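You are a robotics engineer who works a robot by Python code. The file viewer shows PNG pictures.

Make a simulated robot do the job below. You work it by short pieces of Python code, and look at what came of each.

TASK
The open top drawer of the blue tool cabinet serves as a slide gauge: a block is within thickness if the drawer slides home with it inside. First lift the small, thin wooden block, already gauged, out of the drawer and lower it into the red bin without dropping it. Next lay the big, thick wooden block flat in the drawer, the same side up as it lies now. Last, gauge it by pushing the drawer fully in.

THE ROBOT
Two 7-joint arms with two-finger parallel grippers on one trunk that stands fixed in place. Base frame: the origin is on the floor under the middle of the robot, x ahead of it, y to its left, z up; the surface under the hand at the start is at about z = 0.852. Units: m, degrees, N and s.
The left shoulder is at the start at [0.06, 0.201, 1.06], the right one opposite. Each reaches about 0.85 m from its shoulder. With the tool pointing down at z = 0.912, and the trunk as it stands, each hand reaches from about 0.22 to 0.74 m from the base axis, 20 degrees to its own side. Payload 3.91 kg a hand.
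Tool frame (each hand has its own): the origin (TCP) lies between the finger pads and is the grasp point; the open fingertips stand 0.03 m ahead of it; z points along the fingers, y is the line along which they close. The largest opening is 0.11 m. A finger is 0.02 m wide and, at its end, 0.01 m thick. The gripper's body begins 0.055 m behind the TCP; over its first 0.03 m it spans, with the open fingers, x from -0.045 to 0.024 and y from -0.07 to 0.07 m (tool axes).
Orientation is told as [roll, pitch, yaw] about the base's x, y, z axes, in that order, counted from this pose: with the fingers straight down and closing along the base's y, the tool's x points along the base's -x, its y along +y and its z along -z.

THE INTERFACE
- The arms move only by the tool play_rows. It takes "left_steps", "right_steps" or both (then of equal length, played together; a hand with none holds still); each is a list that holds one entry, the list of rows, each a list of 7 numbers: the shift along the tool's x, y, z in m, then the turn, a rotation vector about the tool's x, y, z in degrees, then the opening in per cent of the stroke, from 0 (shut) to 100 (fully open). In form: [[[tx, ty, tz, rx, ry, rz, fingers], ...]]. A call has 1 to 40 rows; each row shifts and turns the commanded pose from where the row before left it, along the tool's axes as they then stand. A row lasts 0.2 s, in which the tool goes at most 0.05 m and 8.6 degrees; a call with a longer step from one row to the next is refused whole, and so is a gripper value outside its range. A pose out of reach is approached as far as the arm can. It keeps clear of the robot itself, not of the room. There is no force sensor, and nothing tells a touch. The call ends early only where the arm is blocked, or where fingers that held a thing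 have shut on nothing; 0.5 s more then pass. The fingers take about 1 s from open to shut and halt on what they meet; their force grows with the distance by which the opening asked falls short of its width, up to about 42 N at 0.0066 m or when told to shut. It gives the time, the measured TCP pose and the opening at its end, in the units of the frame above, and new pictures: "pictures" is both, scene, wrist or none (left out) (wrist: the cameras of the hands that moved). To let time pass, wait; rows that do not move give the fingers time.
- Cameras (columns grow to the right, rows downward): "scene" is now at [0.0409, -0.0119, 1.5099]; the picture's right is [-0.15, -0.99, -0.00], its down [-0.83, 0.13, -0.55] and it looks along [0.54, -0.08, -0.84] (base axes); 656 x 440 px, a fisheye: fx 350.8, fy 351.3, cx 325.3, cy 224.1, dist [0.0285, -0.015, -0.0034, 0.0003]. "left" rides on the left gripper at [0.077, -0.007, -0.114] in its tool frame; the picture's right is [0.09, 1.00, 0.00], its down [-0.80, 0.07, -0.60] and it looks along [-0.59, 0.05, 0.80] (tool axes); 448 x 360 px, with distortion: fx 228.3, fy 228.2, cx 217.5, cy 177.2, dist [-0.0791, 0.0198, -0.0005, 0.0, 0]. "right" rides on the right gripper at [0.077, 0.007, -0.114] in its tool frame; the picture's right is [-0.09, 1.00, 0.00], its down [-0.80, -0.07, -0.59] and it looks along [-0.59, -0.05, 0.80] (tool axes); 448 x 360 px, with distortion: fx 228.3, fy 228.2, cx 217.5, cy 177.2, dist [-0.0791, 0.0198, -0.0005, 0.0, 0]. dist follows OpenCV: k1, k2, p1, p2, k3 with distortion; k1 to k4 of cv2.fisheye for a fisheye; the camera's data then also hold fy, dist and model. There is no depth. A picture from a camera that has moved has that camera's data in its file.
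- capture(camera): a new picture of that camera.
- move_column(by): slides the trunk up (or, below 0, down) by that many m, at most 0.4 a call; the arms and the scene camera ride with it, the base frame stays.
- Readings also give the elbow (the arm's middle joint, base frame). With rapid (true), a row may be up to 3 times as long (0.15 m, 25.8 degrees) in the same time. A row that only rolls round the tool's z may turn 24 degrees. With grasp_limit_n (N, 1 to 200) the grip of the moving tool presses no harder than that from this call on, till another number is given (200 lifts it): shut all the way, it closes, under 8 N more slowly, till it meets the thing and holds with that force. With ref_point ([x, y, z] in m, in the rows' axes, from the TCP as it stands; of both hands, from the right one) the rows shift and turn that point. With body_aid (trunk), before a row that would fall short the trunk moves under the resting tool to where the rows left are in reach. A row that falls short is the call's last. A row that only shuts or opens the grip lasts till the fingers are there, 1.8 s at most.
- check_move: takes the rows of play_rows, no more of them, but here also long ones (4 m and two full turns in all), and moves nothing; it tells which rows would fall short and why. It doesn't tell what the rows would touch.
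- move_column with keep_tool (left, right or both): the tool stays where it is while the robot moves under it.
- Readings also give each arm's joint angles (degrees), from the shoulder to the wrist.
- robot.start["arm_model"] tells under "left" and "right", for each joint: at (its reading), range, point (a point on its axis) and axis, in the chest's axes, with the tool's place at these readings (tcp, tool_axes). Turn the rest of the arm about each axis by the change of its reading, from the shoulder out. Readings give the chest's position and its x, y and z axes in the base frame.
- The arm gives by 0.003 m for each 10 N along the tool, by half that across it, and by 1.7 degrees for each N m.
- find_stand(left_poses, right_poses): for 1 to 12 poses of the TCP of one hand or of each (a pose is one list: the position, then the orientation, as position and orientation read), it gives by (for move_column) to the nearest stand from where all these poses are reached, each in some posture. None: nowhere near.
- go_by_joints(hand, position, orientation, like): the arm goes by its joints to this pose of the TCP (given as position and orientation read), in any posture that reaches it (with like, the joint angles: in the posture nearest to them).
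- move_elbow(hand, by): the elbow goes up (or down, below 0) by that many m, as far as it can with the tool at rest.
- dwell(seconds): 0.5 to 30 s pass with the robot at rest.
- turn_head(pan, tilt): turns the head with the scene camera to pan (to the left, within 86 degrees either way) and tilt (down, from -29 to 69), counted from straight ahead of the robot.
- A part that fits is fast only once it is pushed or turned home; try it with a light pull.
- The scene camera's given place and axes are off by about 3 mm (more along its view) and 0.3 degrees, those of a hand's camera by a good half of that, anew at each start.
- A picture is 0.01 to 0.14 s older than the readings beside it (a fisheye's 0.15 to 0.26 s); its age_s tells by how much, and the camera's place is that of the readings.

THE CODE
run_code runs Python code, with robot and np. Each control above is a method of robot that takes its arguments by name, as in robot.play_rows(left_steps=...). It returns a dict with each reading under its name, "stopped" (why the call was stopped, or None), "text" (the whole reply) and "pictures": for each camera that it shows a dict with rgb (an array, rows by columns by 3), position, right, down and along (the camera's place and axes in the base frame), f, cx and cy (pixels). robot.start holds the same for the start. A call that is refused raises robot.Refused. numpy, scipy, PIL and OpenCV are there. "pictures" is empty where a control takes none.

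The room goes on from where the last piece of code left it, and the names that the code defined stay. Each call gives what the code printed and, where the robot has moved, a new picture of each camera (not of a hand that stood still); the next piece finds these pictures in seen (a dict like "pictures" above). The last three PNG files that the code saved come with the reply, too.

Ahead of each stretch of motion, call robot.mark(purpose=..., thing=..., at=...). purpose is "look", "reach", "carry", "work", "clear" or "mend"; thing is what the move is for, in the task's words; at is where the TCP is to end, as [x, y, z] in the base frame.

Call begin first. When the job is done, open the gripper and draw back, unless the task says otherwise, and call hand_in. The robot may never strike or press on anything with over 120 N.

Request:
begin()

```text
The code runs in /workdir/runs/start0.
t: 0.0
left_position: [0.3745, -0.044, 1.2398]
left_orientation: [0.0, 0.2, 0.0]
left_grip_width: 0.11
left_joint angles: [-56.1, 30.1, -12.1, 63.0, -8.2, 101.7, 44.2]
left_elbow: [0.1575, 0.1691, 1.382]
right_position: [0.2486, -0.3698, 1.3062]
right_orientation: [0.0, 0.1, 0.0]
right_grip_width: 0.1097
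right_joint angles: [46.5, -17.4, 26.5, 74.7, -12.1, 113.3, -26.1]
right_elbow: [-0.0132, -0.2426, 1.3879]
trunk travel left (down, up): [-0.504, 0.086]
chest position: [0.0027, -0.0003, 1.06]
chest axes: [[1.0, 0.0, -0.0009], [0.0, 1.0, 0.0008], [0.0009, -0.0008, 1.0]]
head pan, tilt: [-8.7, 56.7]
at 0 s; pictures: scene, right, left
```

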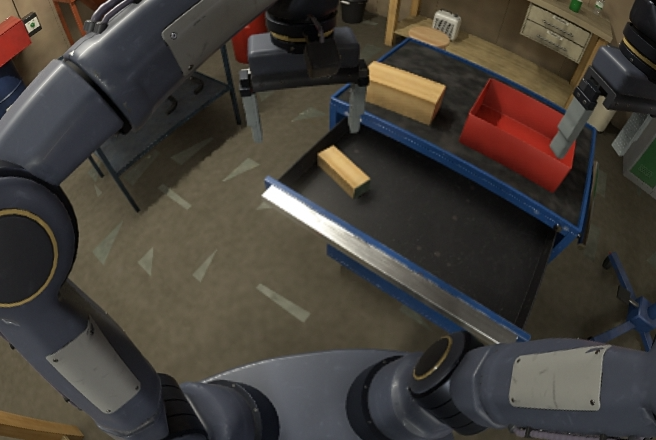

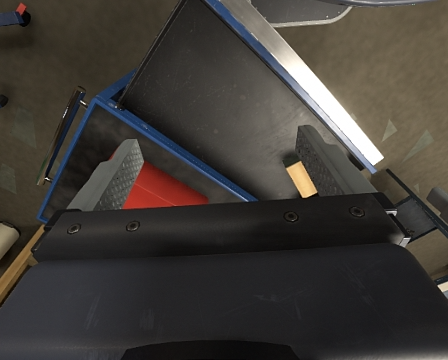

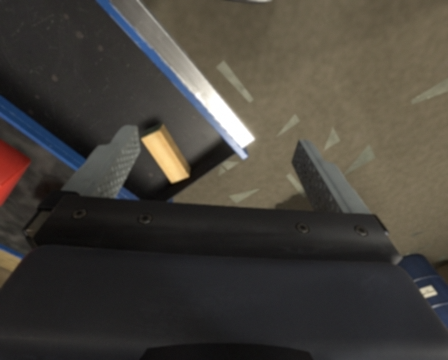

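```python
import cv2, json
from PIL import Image
S=robot.start
print(S.keys())
for k,p in S['pictures'].items():
    print(k,{a:(b if a!='rgb' else b.shape) for a,b in p.items()})
print(S['arm_model'])
def save(p,name,scale=2,box=None):
    im=Image.fromarray(p['rgb'] if isinstance(p,dict) else p)
    if box: im=im.crop(box)
    im=im.resize((int(im.width*scale),int(im.height*scale)),Image.BICUBIC)
    im.save(name)
P0=S['pictures']
save(P0['scene'],'s.png',3.5,(250,20,620,360))
save(P0['left'],'l.png',3)
save(P0['right'],'r.png',3)
```

```text
dict_keys(['stopped', 'text', 't', 'left_position', 'left_orientation', 'left_grip_width', 'left_joint angles', 'left_elbow', 'right_position', 'right_orientation', 'right_grip_width', 'right_joint angles', 'right_elbow', 'trunk travel left (down, up)', 'chest position', 'chest axes', 'head pan, tilt', 'pictures', 'arm_model'])
scene {'position': array([ 0.0409, -0.0119,  1.5099]), 'right': array([-1.520e-01, -9.884e-01, -6.000e-04]), 'down': array([-0.8265,  0.1275, -0.5484]), 'along': array([ 0.5421, -0.0828, -0.8362]), 'f': 350.8, 'cx': 325.3, 'cy': 224.1, 'fy': 351.3, 'dist': array([ 0.0285, -0.015 , -0.0034,  0.0003]), 'model': 'fisheye', 'age_s': 0.193, 'rgb': (440, 656, 3)}
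right {'position': array([ 0.1699, -0.3633,  1.421 ]), 'right': array([0.0875, 0.9962, 0.0015]), 'down': array([ 0.8013, -0.0713,  0.5941]), 'along': array([ 0.5918, -0.0508, -0.8045]), 'f': 228.3, 'cx': 217.5, 'cy': 177.2, 'fy': 228.2, 'dist': array([-0.0791,  0.0198, -0.0005,  0.    ,  0.    ]), 'model': 'radial', 'age_s': 0.016, 'rgb': (360, 448, 3)}
left {'position': array([ 0.2965, -0.0517,  1.3554]), 'right': array([-8.780e-02,  9.961e-01,  1.000e-04]), 'down': array([0.8015, 0.0707, 0.5939]), 'along': array([ 0.5916,  0.0522, -0.8045]), 'f': 228.3, 'cx': 217.5, 'cy': 177.2, 'fy': 228.2, 'dist': array([-0.0791,  0.0198, -0.0005,  0.    ,  0.    ]), 'model': 'radial', 'age_s': 0.018, 'rgb': (360, 448, 3)}
{'left': {'at': [-56.08, 30.09, -12.06, 63.02, -8.23, 101.65, 44.19], 'range': [[-129.0, 129.0], [-84.0, 118.0], [-147.0, 147.0], [2.0, 152.0], [-164.0, 164.0], [-115.0, 115.0], [-172.0, 172.0]], 'point': [[0.0591, 0.1469, -0.151], [0.059, 0.2023, 0.0001], [0.0873, 0.1928, 0.097], [0.1533, 0.1707, 0.3232], [0.2234, 0.1025, 0.3435], [0.3723, -0.0423, 0.3866], [0.3724, -0.0423, 0.3165]], 'axis': [[-0.0009, 0.3437, 0.9391], [0.83, 0.5241, -0.191], [-0.2789, 0.0934, -0.9558], [0.7108, 0.6894, -0.1401], [-0.702, 0.6826, -0.2031], [0.6971, 0.717, 0.0001], [-0.0009, 0.0008, 1.0]], 'slides': [False, False, False, False, False, False, False], 'tcp': [0.3725, -0.0424, 0.1815], 'tool_axes': [[-1.0, 0.0, -0.0009], [0.0, 1.0, -0.0008], [0.0009, -0.0008, -1.0]]}, 'right': {'at': [46.49, -17.41, 26.49, 74.66, -12.06, 113.34, -26.15], 'range': [[-129.0, 129.0], [-84.0, 118.0], [-147.0, 147.0], [2.0, 152.0], [-164.0, 164.0], [-115.0, 115.0], [-172.0, 172.0]], 'point': [[0.0591, -0.1455, -0.1508], [0.059, -0.2006, 0.0004], [0.038, -0.213, 0.0989], [-0.0109, -0.242, 0.3285], [0.0714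, -0.2823, 0.3682], [0.2462, -0.368, 0.4524], [0.2463, -0.368, 0.3824]], 'axis': [[0.0009, 0.3422, -0.9397], [0.725, 0.6469, 0.2363], [-0.2069, -0.1226, 0.9707], [0.3559, 0.9147, 0.1914], [0.8242, -0.4037, 0.3972], [0.4401, 0.898, -0.0004], [0.0008, -0.0009, -1.0]], 'slides': [False, False, False, False, False, False, False], 'tcp': [0.2464, -0.3681, 0.2474], 'tool_axes': [[-1.0, -0.0007, -0.0008], [-0.0007, 1.0, -0.0009], [0.0008, -0.0009, -1.0]]}}
at 0 s; pictures: s.png, l.png, r.png
```

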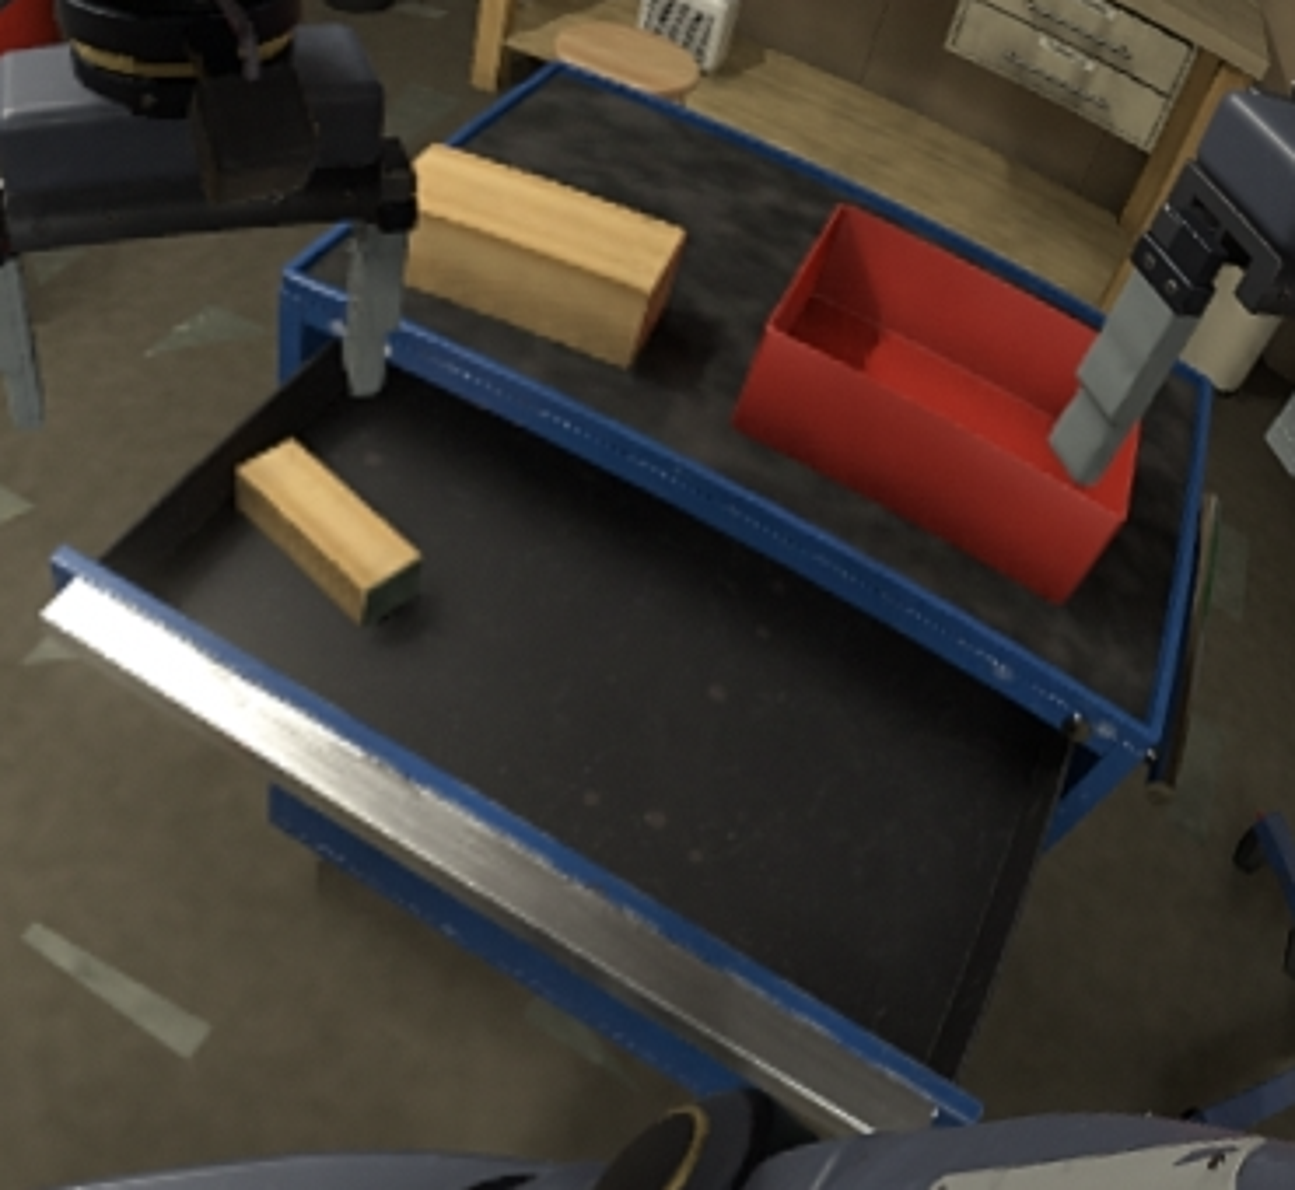

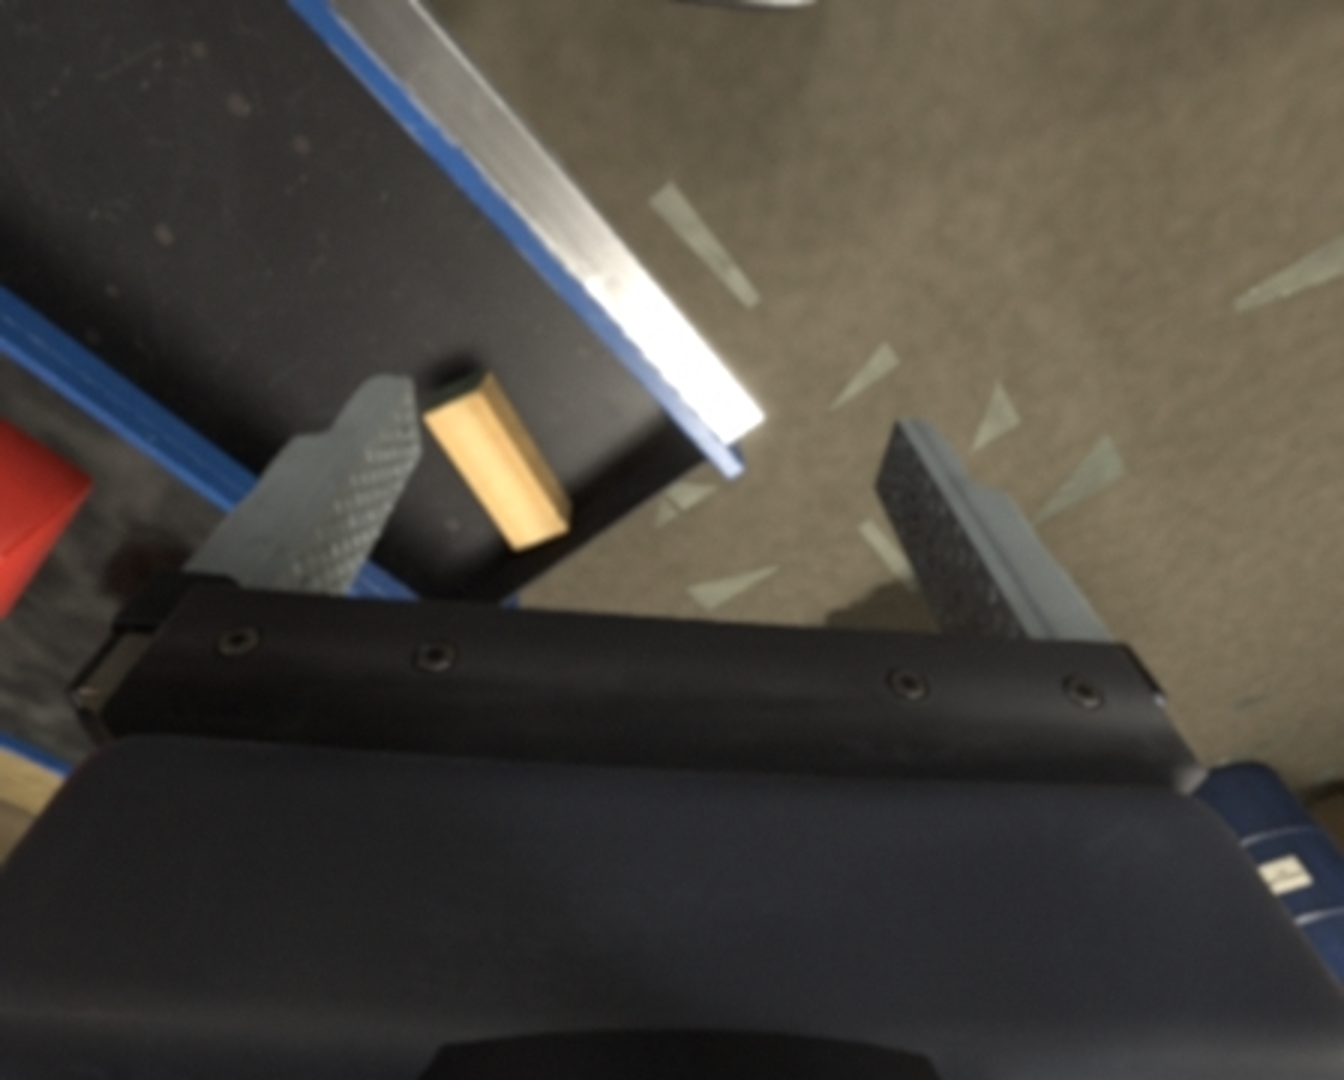

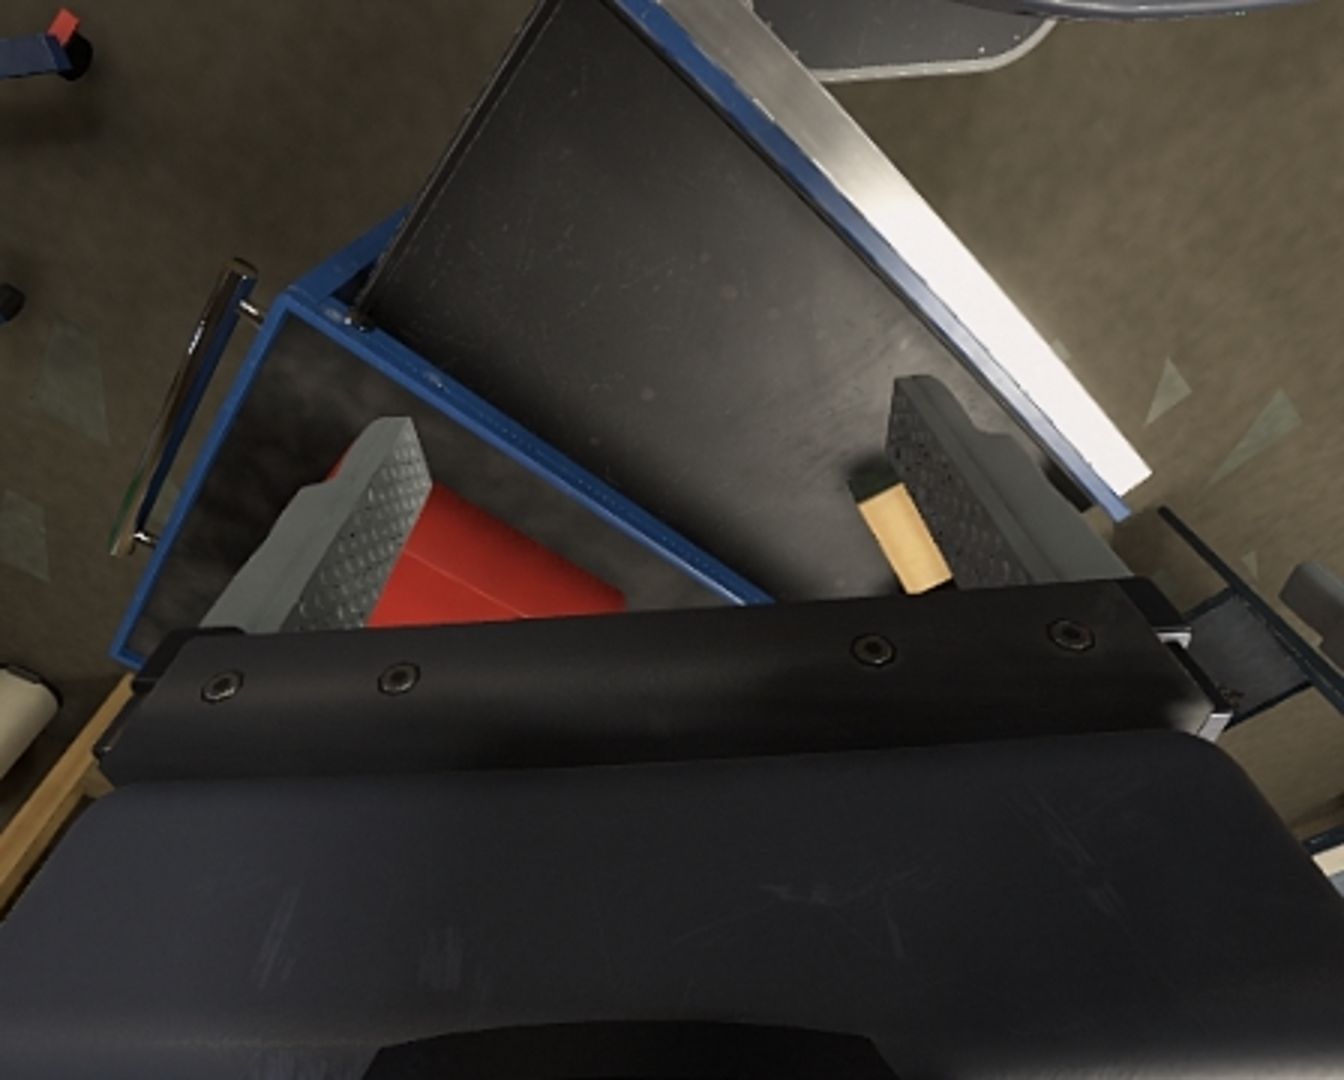

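```python
def K(p): return np.array([[p['f'],0,p['cx']],[0,p.get('fy',p['f']),p['cy']],[0,0,1.]])
def Rc(p): return np.array([p['right'],p['down'],p['along']]).T
def ray(p,uv):
    a=np.array(uv,float).reshape(1,1,2)
    if p.get('model')=='fisheye': n=cv2.fisheye.undistortPoints(a,K(p),np.array(p['dist'],float).reshape(4,1))
    else: n=cv2.undistortPointsIter(a,K(p),np.array(p['dist'],float),None,None,(3,100,1e-9))
    d=Rc(p)@np.array([*n.ravel(),1.]); return np.array(p['position']),d/np.linalg.norm(d)
def proj(p,X):
    X=np.atleast_2d(np.array(X,float)); c=(X-p['position'])@np.linalg.inv(Rc(p)).T
    if p.get('model')=='fisheye': uv,_=cv2.fisheye.projectPoints(c.reshape(-1,1,3),np.zeros(3),np.zeros(3),K(p),np.array(p['dist'],float))
    else: uv,_=cv2.projectPoints(c,np.zeros(3),np.zeros(3),K(p),np.array(p['dist'],float))
    return uv.reshape(-1,2)
def onz(p,uv,z):
    o,d=ray(p,uv); return o+d*(z-o[2])/d[2]
def tri(*obs):
    A=np.zeros((3,3));b=np.zeros(3)
    for p,uv in obs:
        o,d=ray(p,uv);M=np.eye(3)-np.outer(d,d);A+=M;b+=M@o
    X=np.linalg.solve(A,b)
    return X,[np.round(proj(p,X)[0]-uv,1) for p,uv in obs]
np.set_printoptions(precision=4,suppress=True)
def z2(uv,scale,box=(0,0)): return np.array([(uv[0]+.5)/scale-.5+box[0],(uv[1]+.5)/scale-.5+box[1]])
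s=lambda u,v:(P0['scene'],z2((u,v),3.5,(250,20)))
l=lambda u,v:(P0['left'],z2((u,v),3))
r=lambda u,v:(P0['right'],z2((u,v),3))
pts={'small top near right(front)':[s(367,592),l(482,388),r(902,483)],
'small top right back':[s(421,556),l(425,416),r(859,505)],
'small top left back':[s(292,439),l(516,550),r(909,594)],
'small top left front':[s(236,466),l(567,529)],
'small bottom right front':[s(363,625),l(489,371)],
'handle left outer':[s(42,612),l(765,416),r(1152,472)],
'front panel left':[s(60,546),l(729,478),r(1117,521)],
'cab top right front':[s(1152,745),r(285,296)],
'cab top right back':[s(1210,378),r(112,655)],
'bin bottom left front':[s(735,424),l(92,486),r(627,598)],
'spot1':[s(655,818),l(238,103),r(729,291)],
'spot2':[s(717,691),l(164,234),r(647,394)],
'spot3':[s(591,798),l(301,145)],
'lock':[s(1075,725),r(360,320)],
}
for k,v in pts.items(): print(k,*tri(*v))
```

```text
small top near right(front) [ 0.5265 -0.1586  0.8846] [array([2.1, 1.6]), array([0.8, 2.5]), array([ 0.9, -0.4])]
small top right back [ 0.5461 -0.1996  0.892 ] [array([2.4, 1.4]), array([1.6, 1.1]), array([0.6, 0.5])]
small top left back [ 0.6718 -0.1343  0.8868] [array([2.3, 1.6]), array([1.7, 0.6]), array([0.4, 1.1])]
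small top left front [ 0.6067 -0.0848  0.9374] [array([ 2.3, -0.1]), array([2.3, 0.3])]
small bottom right front [ 0.5066 -0.1506  0.8838] [array([ 1.6, -0.4]), array([ 1.7, -0. ])]
handle left outer [0.5088 0.0485 0.9259] [array([2.3, 1.9]), array([1.6, 1.7]), array([0.4, 0.5])]
front panel left [0.5618 0.0334 0.9245] [array([2.8, 1.7]), array([2.4, 1.5]), array([0.2, 0.5])]
cab top right front [ 0.2927 -0.6313  0.9478] [array([0.8, 1. ]), array([0.9, 1.3])]
cab top right back [ 0.6361 -0.9782  0.9435] [array([0.4, 1.2]), array([0.3, 1.2])]
bin bottom left front [ 0.5767 -0.4206  0.966 ] [array([1.7, 0.3]), array([ 1.7, -0. ]), array([0.5, 0.6])]
spot1 [ 0.3484 -0.3124  0.8545] [array([3.2, 1.4]), array([2.2, 1.7]), array([1.3, 0.8])]
spot2 [ 0.4348 -0.3883  0.8533] [array([2.9, 1.4]), array([1.9, 1.5]), array([1.2, 0.6])]
spot3 [ 0.3642 -0.2647  0.8765] [array([ 1.7, -0.9]), array([ 2.2, -0.4])]
lock [ 0.3232 -0.5908  0.9306] [array([1.4, 2. ]), array([1.5, 2.3])]
at 0 s; pictures: none, as the robot has not moved
```

```python
def avg(cam,n=6):
    ps=[robot.capture(camera=cam)['pictures'][cam] for i in range(n)]
    p=dict(ps[-1]); p['rgb']=np.mean([q['rgb'].astype(float) for q in ps],0).round().astype(np.uint8); return p
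A0={c:avg(c,4) for c in ['scene','left','right']}
for c in A0: print(A0[c]['position'],A0[c]['along'])
save(A0['scene'],'a.png',10,(350,50,460,135))
save(A0['scene'],'b.png',8,(450,65,610,205))
save(A0['scene'],'c.png',9,(255,110,385,215))
```

```text
[ 0.0409 -0.0119  1.5099] [ 0.5421 -0.0828 -0.8362]
[ 0.2965 -0.0517  1.3554] [ 0.5916  0.0522 -0.8045]
[ 0.1699 -0.3633  1.421 ] [ 0.5918 -0.0508 -0.8045]
at 0 s; pictures: a.png, b.png, c.png
```

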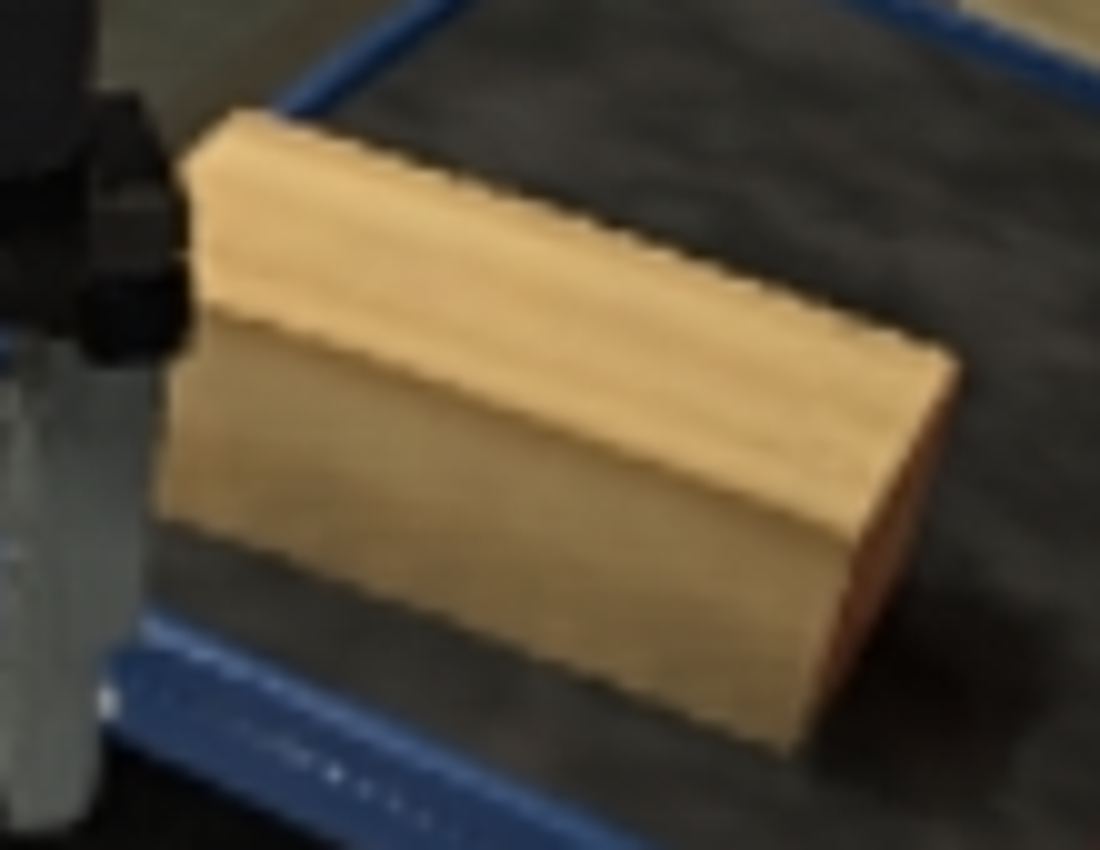

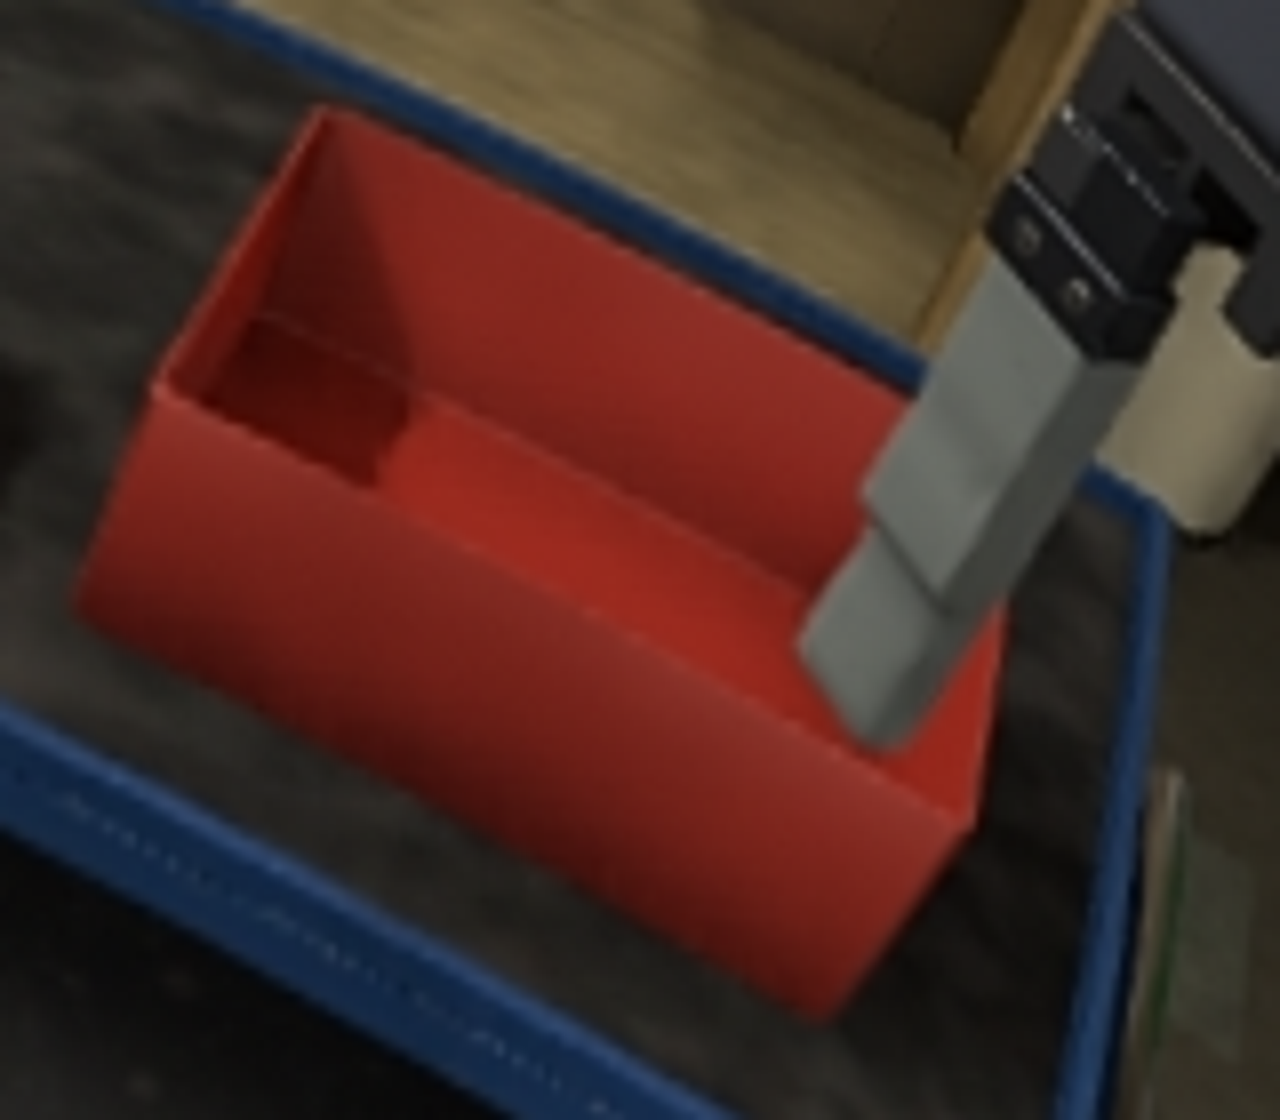

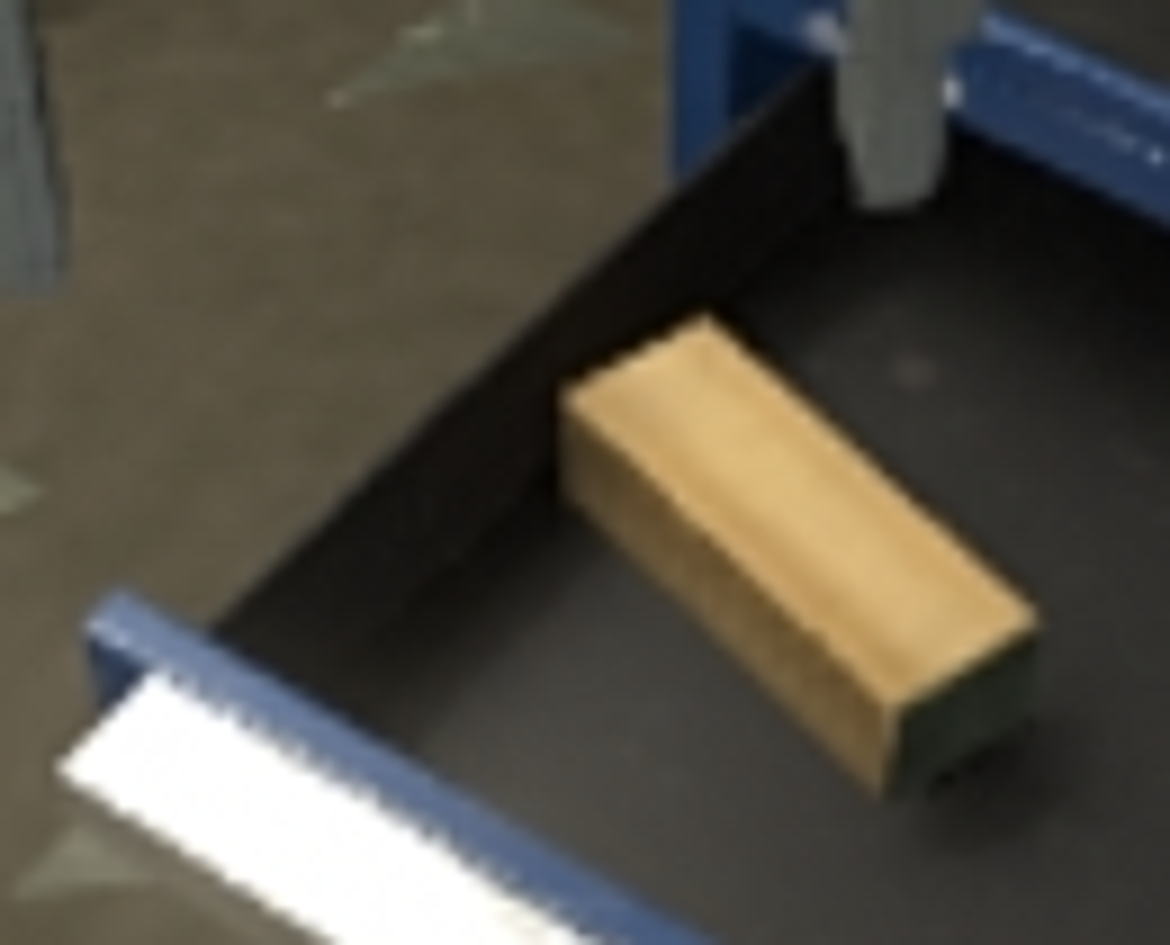

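```python
save(A0['left'],'a.png',9,(125,105,270,200))
save(A0['right'],'b.png',9,(265,130,395,210))
save(A0['right'],'c.png',6,(25,55,225,230))
```

```text
at 0 s; pictures: a.png, b.png, c.png
```

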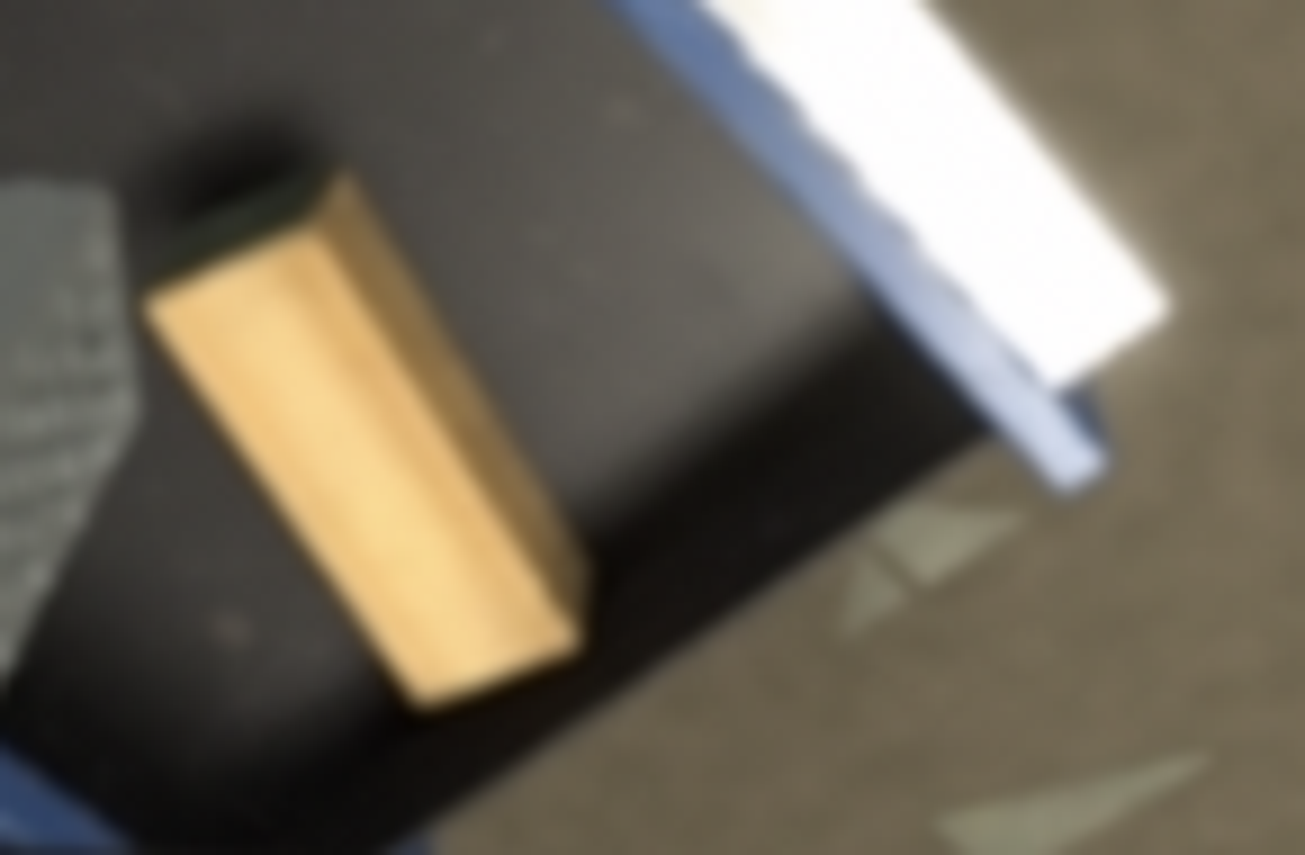

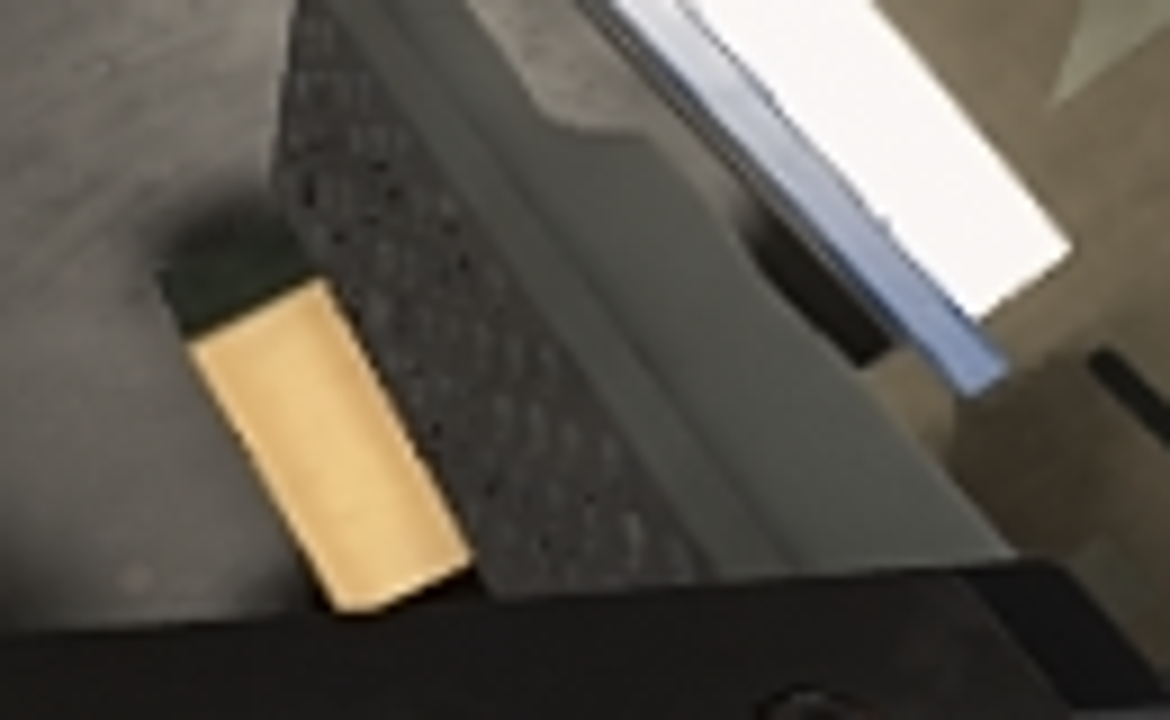

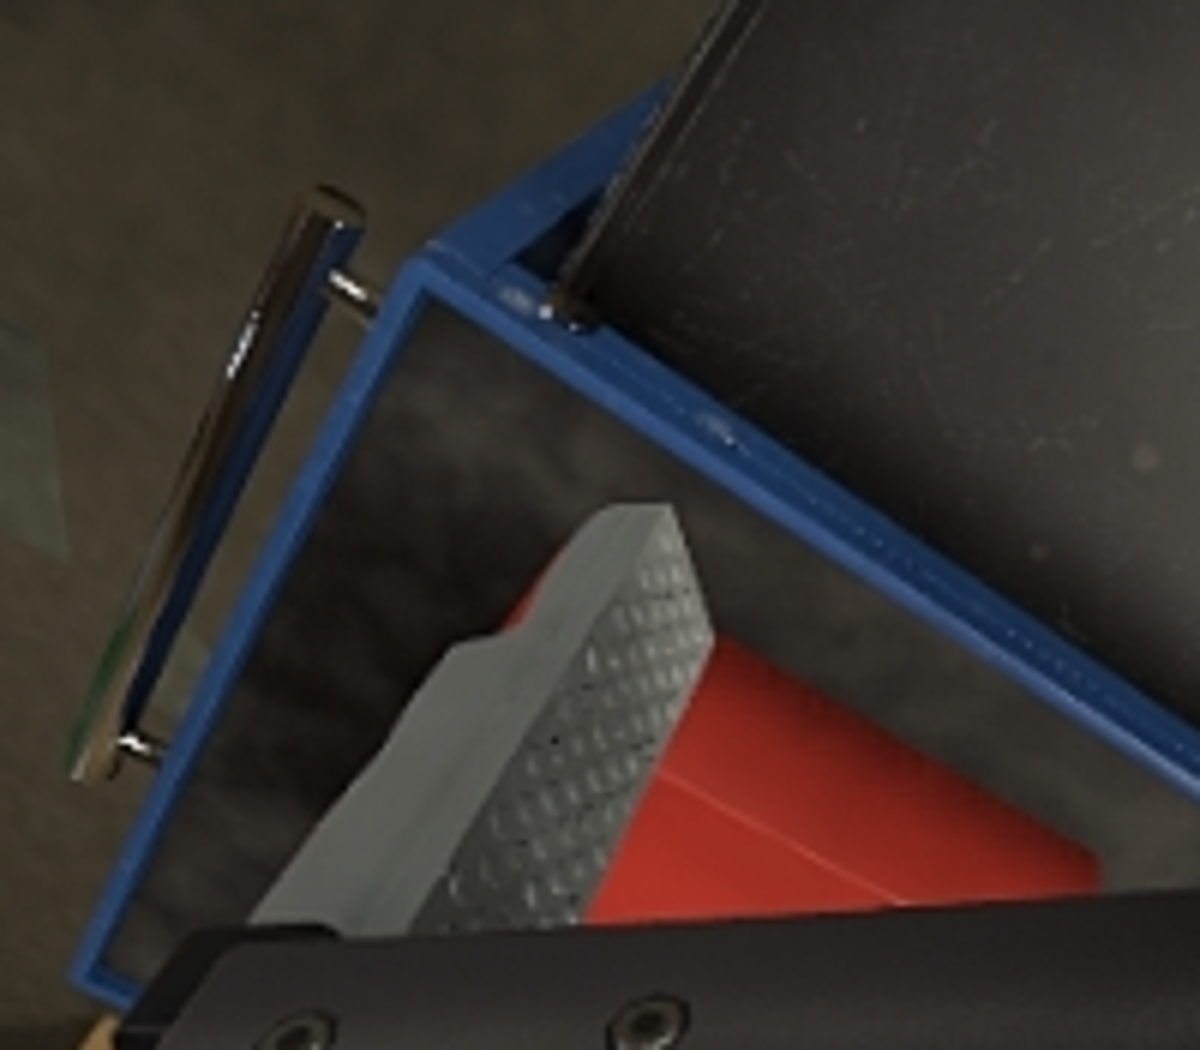

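```python
from scipy.optimize import least_squares
from scipy.spatial.transform import Rotation as Rot
def corr(p,c):
    q=dict(p); R=Rc(p); R2=R@Rot.from_rotvec(c[3:]).as_matrix()
    q['position']=np.array(p['position'])+R@c[:3]; q['right'],q['down'],q['along']=R2.T; return q
def mk(cam,p,scale,box=(0,0)): return lambda u,v:(cam,p,z2((u,v),scale,box))
s=mk('scene',A0['scene'],3.5,(250,20)); l=mk('left',A0['left'],3); r=mk('right',A0['right'],3)
sa=mk('scene',A0['scene'],10,(350,50)); sb=mk('scene',A0['scene'],8,(450,65)); sc=mk('scene',A0['scene'],9,(255,110))
la=mk('left',A0['left'],9,(125,105)); rb=mk('right',A0['right'],9,(265,130)); rc=mk('right',A0['right'],6,(25,55))
# box corner: i along length (+ = left), j across (+ = back), k up
def corner(b,z0,i,j,k):
    cx,cy,a,L,W,H=b; u=np.array([np.cos(a),np.sin(a)]); v=np.array([np.sin(a),-np.cos(a)])
    return np.array([*(np.array([cx,cy])+u*i*L/2+v*j*W/2),z0+k*H])
boxobs={'small':[((-1,-1,1),sc(893,710)),((-1,1,1),sc(1040,619)),((1,1,1),sc(706,314)),((1,-1,1),sc(560,396)),((-1,-1,0),sc(880,803)),((1,-1,0),sc(560,494)),
 ((-1,-1,1),la(316,225)),((-1,1,1),la(143,303)),((1,1,1),la(420,711)),((1,-1,1),la(580,645)),((-1,-1,0),la(345,167)),((1,-1,0),la(590,565)),
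 ((-1,-1,1),rb(320,279)),((-1,1,1),rb(188,345)),((1,-1,1),rb(474,561)),((-1,1,0),rb(157,272))],
'big':[((-1,-1,1),sa(853,543)),((-1,1,1),sa(961,356)),((1,1,1),sa(243,105)),((-1,-1,0),sa(790,760))],
'bin':[((1,-1,1),sb(156,385)),((1,1,1),sb(320,102)),((-1,-1,1),sb(973,826)),((-1,-1,0),sb(820,1026)),((1,-1,0),sb(72,610)),((1,-1,0),rc(1100,857)),((1,-1,0),l(92,486))]}
free={'hl':([sc(57,768),la(1172,305),rb(1072,248)],None),
'hl2':([sc(155,671),la(1052,392),rb(978,320)],None),
'fp1':([sc(117,588),la(1066,497),rb(968,398)],None),
'fp2':([sc(85,627),la(1108,464),rb(1008,371)],None),
'rimin_rf':([s(1146,728),rc(427,290)],None),
'rim_rb':([s(1212,378),rc(68,980)],None),
'sp1':([s(655,818),l(238,103),r(729,291)],0.852),
'sp2':([s(717,691),l(164,234),r(647,394)],0.852),
'sp3':([s(591,798),l(301,145)],0.852),
'sp4':([sc(912,369),la(231,628),rb(135,578)],0.852),
'f1':([s(38,923),l(745,306)],0),'f2':([s(22,937),l(759,297)],0),'f3':([s(210,1027),l(651,202)],0),'f4':([s(191,1057),l(671,182)],0),
}
cams=['scene','left','right']
init={'small':[.59,-.15,.48,.14,.045,.035],'big':[.72,-.3,.9,.18,.07,.06],'bin':[.55,-.58,.9,.28,.16,.1]}
def solve(verbose=True):
    x0=list(np.zeros(18))+sum([init[k] for k in init],[])+[0.95]
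    for k,(o,z) in free.items(): x0+=list(tri(*[(p,uv) for c,p,uv in o])[0])
    def unpack(x):
        C={c:x[6*i:6*i+6] for i,c in enumerate(cams)}; B={k:x[18+6*i:24+6*i] for i,k in enumerate(init)}; zt=x[36]
        F={k:x[37+3*i:40+3*i] for i,k in enumerate(free)}; return C,B,zt,F
    def res(x):
        C,B,zt,F=unpack(x); R=[]
        for c in cams:
            f=1 if c=='scene' else .6
            R+=list(C[c][:3]/(np.array([.003,.003,.005])*f))+list(C[c][3:]/(np.radians(.3)*f))
        for k,ob in boxobs.items():
            for ijk,(c,p,uv) in ob: R+=list((proj(corr(p,C[c]),corner(B[k],0.852 if k=='small' else zt,*ijk))[0]-uv)/.6)
        for k,(ob,z) in free.items():
            for c,p,uv in ob: R+=list((proj(corr(p,C[c]),F[k])[0]-uv)/.7)
            if z is not None: R.append((F[k][2]-z)/.003)
        return np.array(R)
    o=least_squares(res,np.array(x0),x_scale='jac',loss='soft_l1')
    C,B,zt,F=unpack(o.x)
    if verbose:
        print('rms',np.sqrt(np.mean(o.fun**2)),np.abs(o.fun).max())
        for c in C: print(c,C[c][:3],np.degrees(C[c][3:]))
        for k in B: print(k,B[k],np.degrees(B[k][2]))
        print('zt',zt)
        for k in F: print(k,F[k])
    return C,B,zt,F
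C,B,zt,F=solve()
```

```text
rms 0.5312996530071102 2.8889622215531103
scene [ 0.0015 -0.002  -0.0007] [-0.4724  0.5822  0.0109]
left [ 0.0004 -0.0006  0.0011] [-0.1059  0.0443  0.0403]
right [ 0.0001  0.0002 -0.0014] [-0.0274  0.0118 -0.0556]
small [ 0.5932 -0.1485  0.4984  0.1387  0.0501  0.0398] 28.556587661391244
big [ 0.7335 -0.3198  0.8911  0.1986  0.095   0.0679] 51.056169199597946
bin [ 0.5564 -0.5848  0.8083  0.259   0.1946  0.0886] 46.314653055098375
zt 0.9618231129470847
hl [0.5048 0.0453 0.929 ]
hl2 [0.5257 0.0201 0.9348]
fp1 [0.5557 0.028  0.9324]
fp2 [0.545  0.0365 0.933 ]
rimin_rf [ 0.2948 -0.6248  0.9649]
rim_rb [ 0.5946 -0.9317  0.982 ]
sp1 [ 0.3469 -0.3153  0.8527]
sp2 [ 0.4333 -0.3913  0.8518]
sp3 [ 0.3692 -0.2786  0.8517]
sp4 [ 0.674  -0.2013  0.8528]
f1 [ 0.7212  0.1729 -0.    ]
f2 [0.7024 0.1967 0.0001]
f3 [ 0.5441 -0.0338  0.0001]
f4 [ 0.5073 -0.003   0.0001]
at 0 s; pictures: none, as the robot has not moved
```

```python
from scipy.spatial.transform import Slerp
from scipy.interpolate import PchipInterpolator
R0=np.diag([-1.,1,-1])
def Rof(rpy): return Rot.from_euler('xyz',rpy,degrees=True).as_matrix()@R0
def rpyof(R): return Rot.from_matrix(R@R0.T).as_euler('xyz',degrees=True)
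last=dict(S)
def pose(h='right'): return np.array(last[h+'_position']),Rof(last[h+'_orientation'])
def plan(wps,g0,h='right',step=.042,rstep=7.,blend=.04,ramp=2.5,start=None):
    """wps: list of (pos,rpy,grip). Polyline with rounded corners and eased ends."""
    p0,Ra=start if start is not None else pose(h)
    Q=[np.r_[p0,0,0,0,g0]]
    for p,o,g in wps: Q.append(np.r_[p,Rot.from_matrix(Rof(o)@Ra.T).as_rotvec(degrees=True),g])
    Q=np.array(Q)
    cost=lambda D:np.maximum(np.linalg.norm(D[:,:3],axis=1)/step,np.linalg.norm(D[:,3:6],axis=1)/rstep)+1e-9
    pts=[Q[0]]
    for i in range(1,len(Q)-1):
        a,b=Q[i-1]-Q[i],Q[i+1]-Q[i]
        fa=min(.5,blend/max(np.linalg.norm(a[:3]),1e-6)); fb=min(.5,blend/max(np.linalg.norm(b[:3]),1e-6))
        for t in np.linspace(0,1,15): pts.append(Q[i]+(1-t)**2*a*fa+t**2*b*fb)
    pts.append(Q[-1]); pts=np.array(pts)
    c=np.r_[0,np.cumsum(cost(np.diff(pts,axis=0)))]
    n=1
    while True:
        k=np.arange(n)+.5; w=np.minimum(1,np.minimum(k,n-k)/ramp+.08)
        if w.sum()>=c[-1]: break
        n+=1
    sN=np.cumsum(w)/w.sum()*c[-1]
    X=np.array([np.interp(sN,c,pts[:,j]) for j in range(7)]).T
    rows=[];p,R=p0,Ra
    for x in X:
        R2=Rot.from_rotvec(x[3:6],degrees=True).as_matrix()@Ra
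        rows.append([*map(float,R.T@(x[:3]-p)),*map(float,Rot.from_matrix(R.T@R2).as_rotvec(degrees=True)),float(np.clip(x[6],0,100))]); p,R=x[:3],R2
    return rows
def play(rows,h='right',**kw):
    global last
    o=robot.play_rows(**{h+'_steps':[rows]},**kw); last.update(o)
    print('stopped',o['stopped'],'t',o['t'],o[h+'_position'],o[h+'_orientation'],o[h+'_grip_width'],o[h+'_joint angles'],'elbow',o[h+'_elbow'],'chest',o['chest position'])
    return o
rows=plan([((.593,-.1485,.99),(0,0,28.6),78)],100)
print(len(rows)); print(robot.check_move(right_steps=[rows])['text'])
rows2=plan([((.593,-.1485,.99),(0,0,28.6),78),((.593,-.1485,.89),(0,0,28.6),78),((.58,-.16,1.11),(0,0,28.6),78),((.556,-.585,1.12),(0,0,46),78),((.556,-.585,1.0),(0,0,46),78)],100,step=.05)
print(len(rows2)); print(robot.check_move(right_steps=[rows2])['text'])
for pit in (0,-20,-30,-40):
    print(pit,robot.find_stand(right_poses=[[.7335,-.32,1.01,0,pit,51]])['text'])
```

```text
15
every row is in reach
29
right hand would fall short: row 25, 26 (row 25: joint 4, 6 at its end (1 is at the shoulder); short by 0.02 m and 1.0 degrees; another posture of the arm reaches the last pose; with body_aid the robot looks for a place from which the rows are in reach)
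0 by: None
-20 by: None
-30 by: None
-40 by: None
at 0 s; pictures: scene
```

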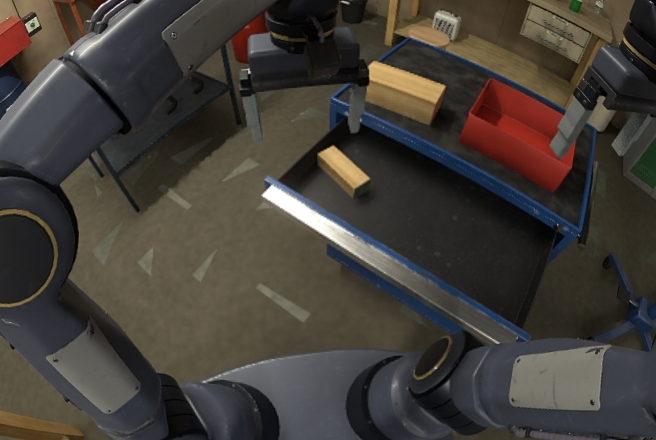

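```python
u=np.array([np.cos(np.radians(51)),np.sin(np.radians(51)),0])
for off in (0,.02,.04,.06):
    out=[]
    for pit in (0,-20,-30,-40,-50,-60):
        p=np.array([.7335,-.32,1.01])-off*u
        out.append(robot.find_stand(right_poses=[[*p,0,pit,51]])['text'])
    print(off,out)
for z in (1.0,1.1):
  for pit,rol in ((0,0),(-10,0),(-20,0),(0,-10),(0,-20)):
    print(z,pit,rol,robot.find_stand(right_poses=[[.556,-.585,z,rol,pit,46]])['text'],robot.find_stand(right_poses=[[.545,-.56,z,rol,pit,46]])['text'])
AM=S['arm_model']
def fk(q,h='right'):
    m=AM[h]; T=np.eye(4); P=[]
    for i in range(7):
        a=np.array(m['axis'][i]);a/=np.linalg.norm(a);p=np.array(m['point'][i])
        P.append(T[:3,:3]@p+T[:3,3])
        R=Rot.from_rotvec(a*np.radians(q[i]-m['at'][i])).as_matrix(); M=np.eye(4);M[:3,:3]=R;M[:3,3]=p-R@p; T=T@M
    return T[:3,:3]@np.array(m['tcp'])+T[:3,3],T[:3,:3]@np.array(m['tool_axes']).T,np.array(P)
for q4 in (2,10,15,20,30,40):
    q=list(AM['right']['at']);q[3]=q4;_,_,P=fk(q);print(q4,np.linalg.norm(P[5]-P[1]))
```

```text
0 ['by: None', 'by: None', 'by: None', 'by: None', 'by: None', 'by: None']
0.02 ['by: None', 'by: None', 'by: None', 'by: None', 'by: None', 'by: 0.0']
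0.04 ['by: None', 'by: None', 'by: None', 'by: None', 'by: None', 'by: 0.0']
0.06 ['by: None', 'by: None', 'by: None', 'by: None', 'by: 0.0', 'by: 0.0']
1.0 0 0 by: None by: None
1.0 -10 0 by: None by: 0.0
1.0 -20 0 by: None by: 0.0
1.0 0 -10 by: 0.0 by: 0.0
1.0 0 -20 by: 0.0 by: 0.0
1.1 0 0 by: None by: None
1.1 -10 0 by: None by: None
1.1 -20 0 by: None by: None
1.1 0 -10 by: None by: 0.0
1.1 0 -20 by: 0.0 by: 0.0
2 0.6498831811386636
10 0.6475126970887367
15 0.6444304233356406
20 0.640123477437167
30 0.6278708580489625
40 0.6108485885294812
at 0 s; pictures: scene
```

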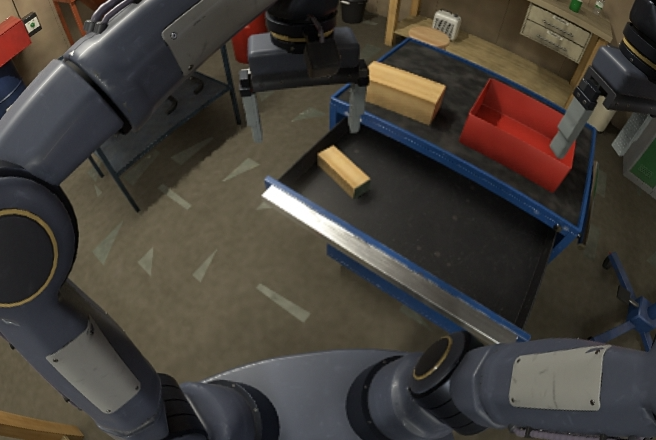

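```python
robot.mark(purpose='reach',thing='small wooden block',at=[.593,-.1485,.89])
o=play(rows)
A1={c:avg(c,3) for c in ['scene','right']}
save(A1['right'],'a.png',3,(0,0,448,240))
save(A1['right'],'b.png',6,(110,70,330,220))
```

```text
stopped None t 4.2 [0.5907, -0.1476, 0.9924] [0.2, -0.1, 28.5] 0.086 [9.8, 53.3, 41.6, 64.9, -51.1, 83.4, 4.1] elbow [0.3269, -0.3133, 1.232] chest [0.0023, -0.0014, 1.0597]
at 4 s; pictures: scene, right, a.png, b.png
```

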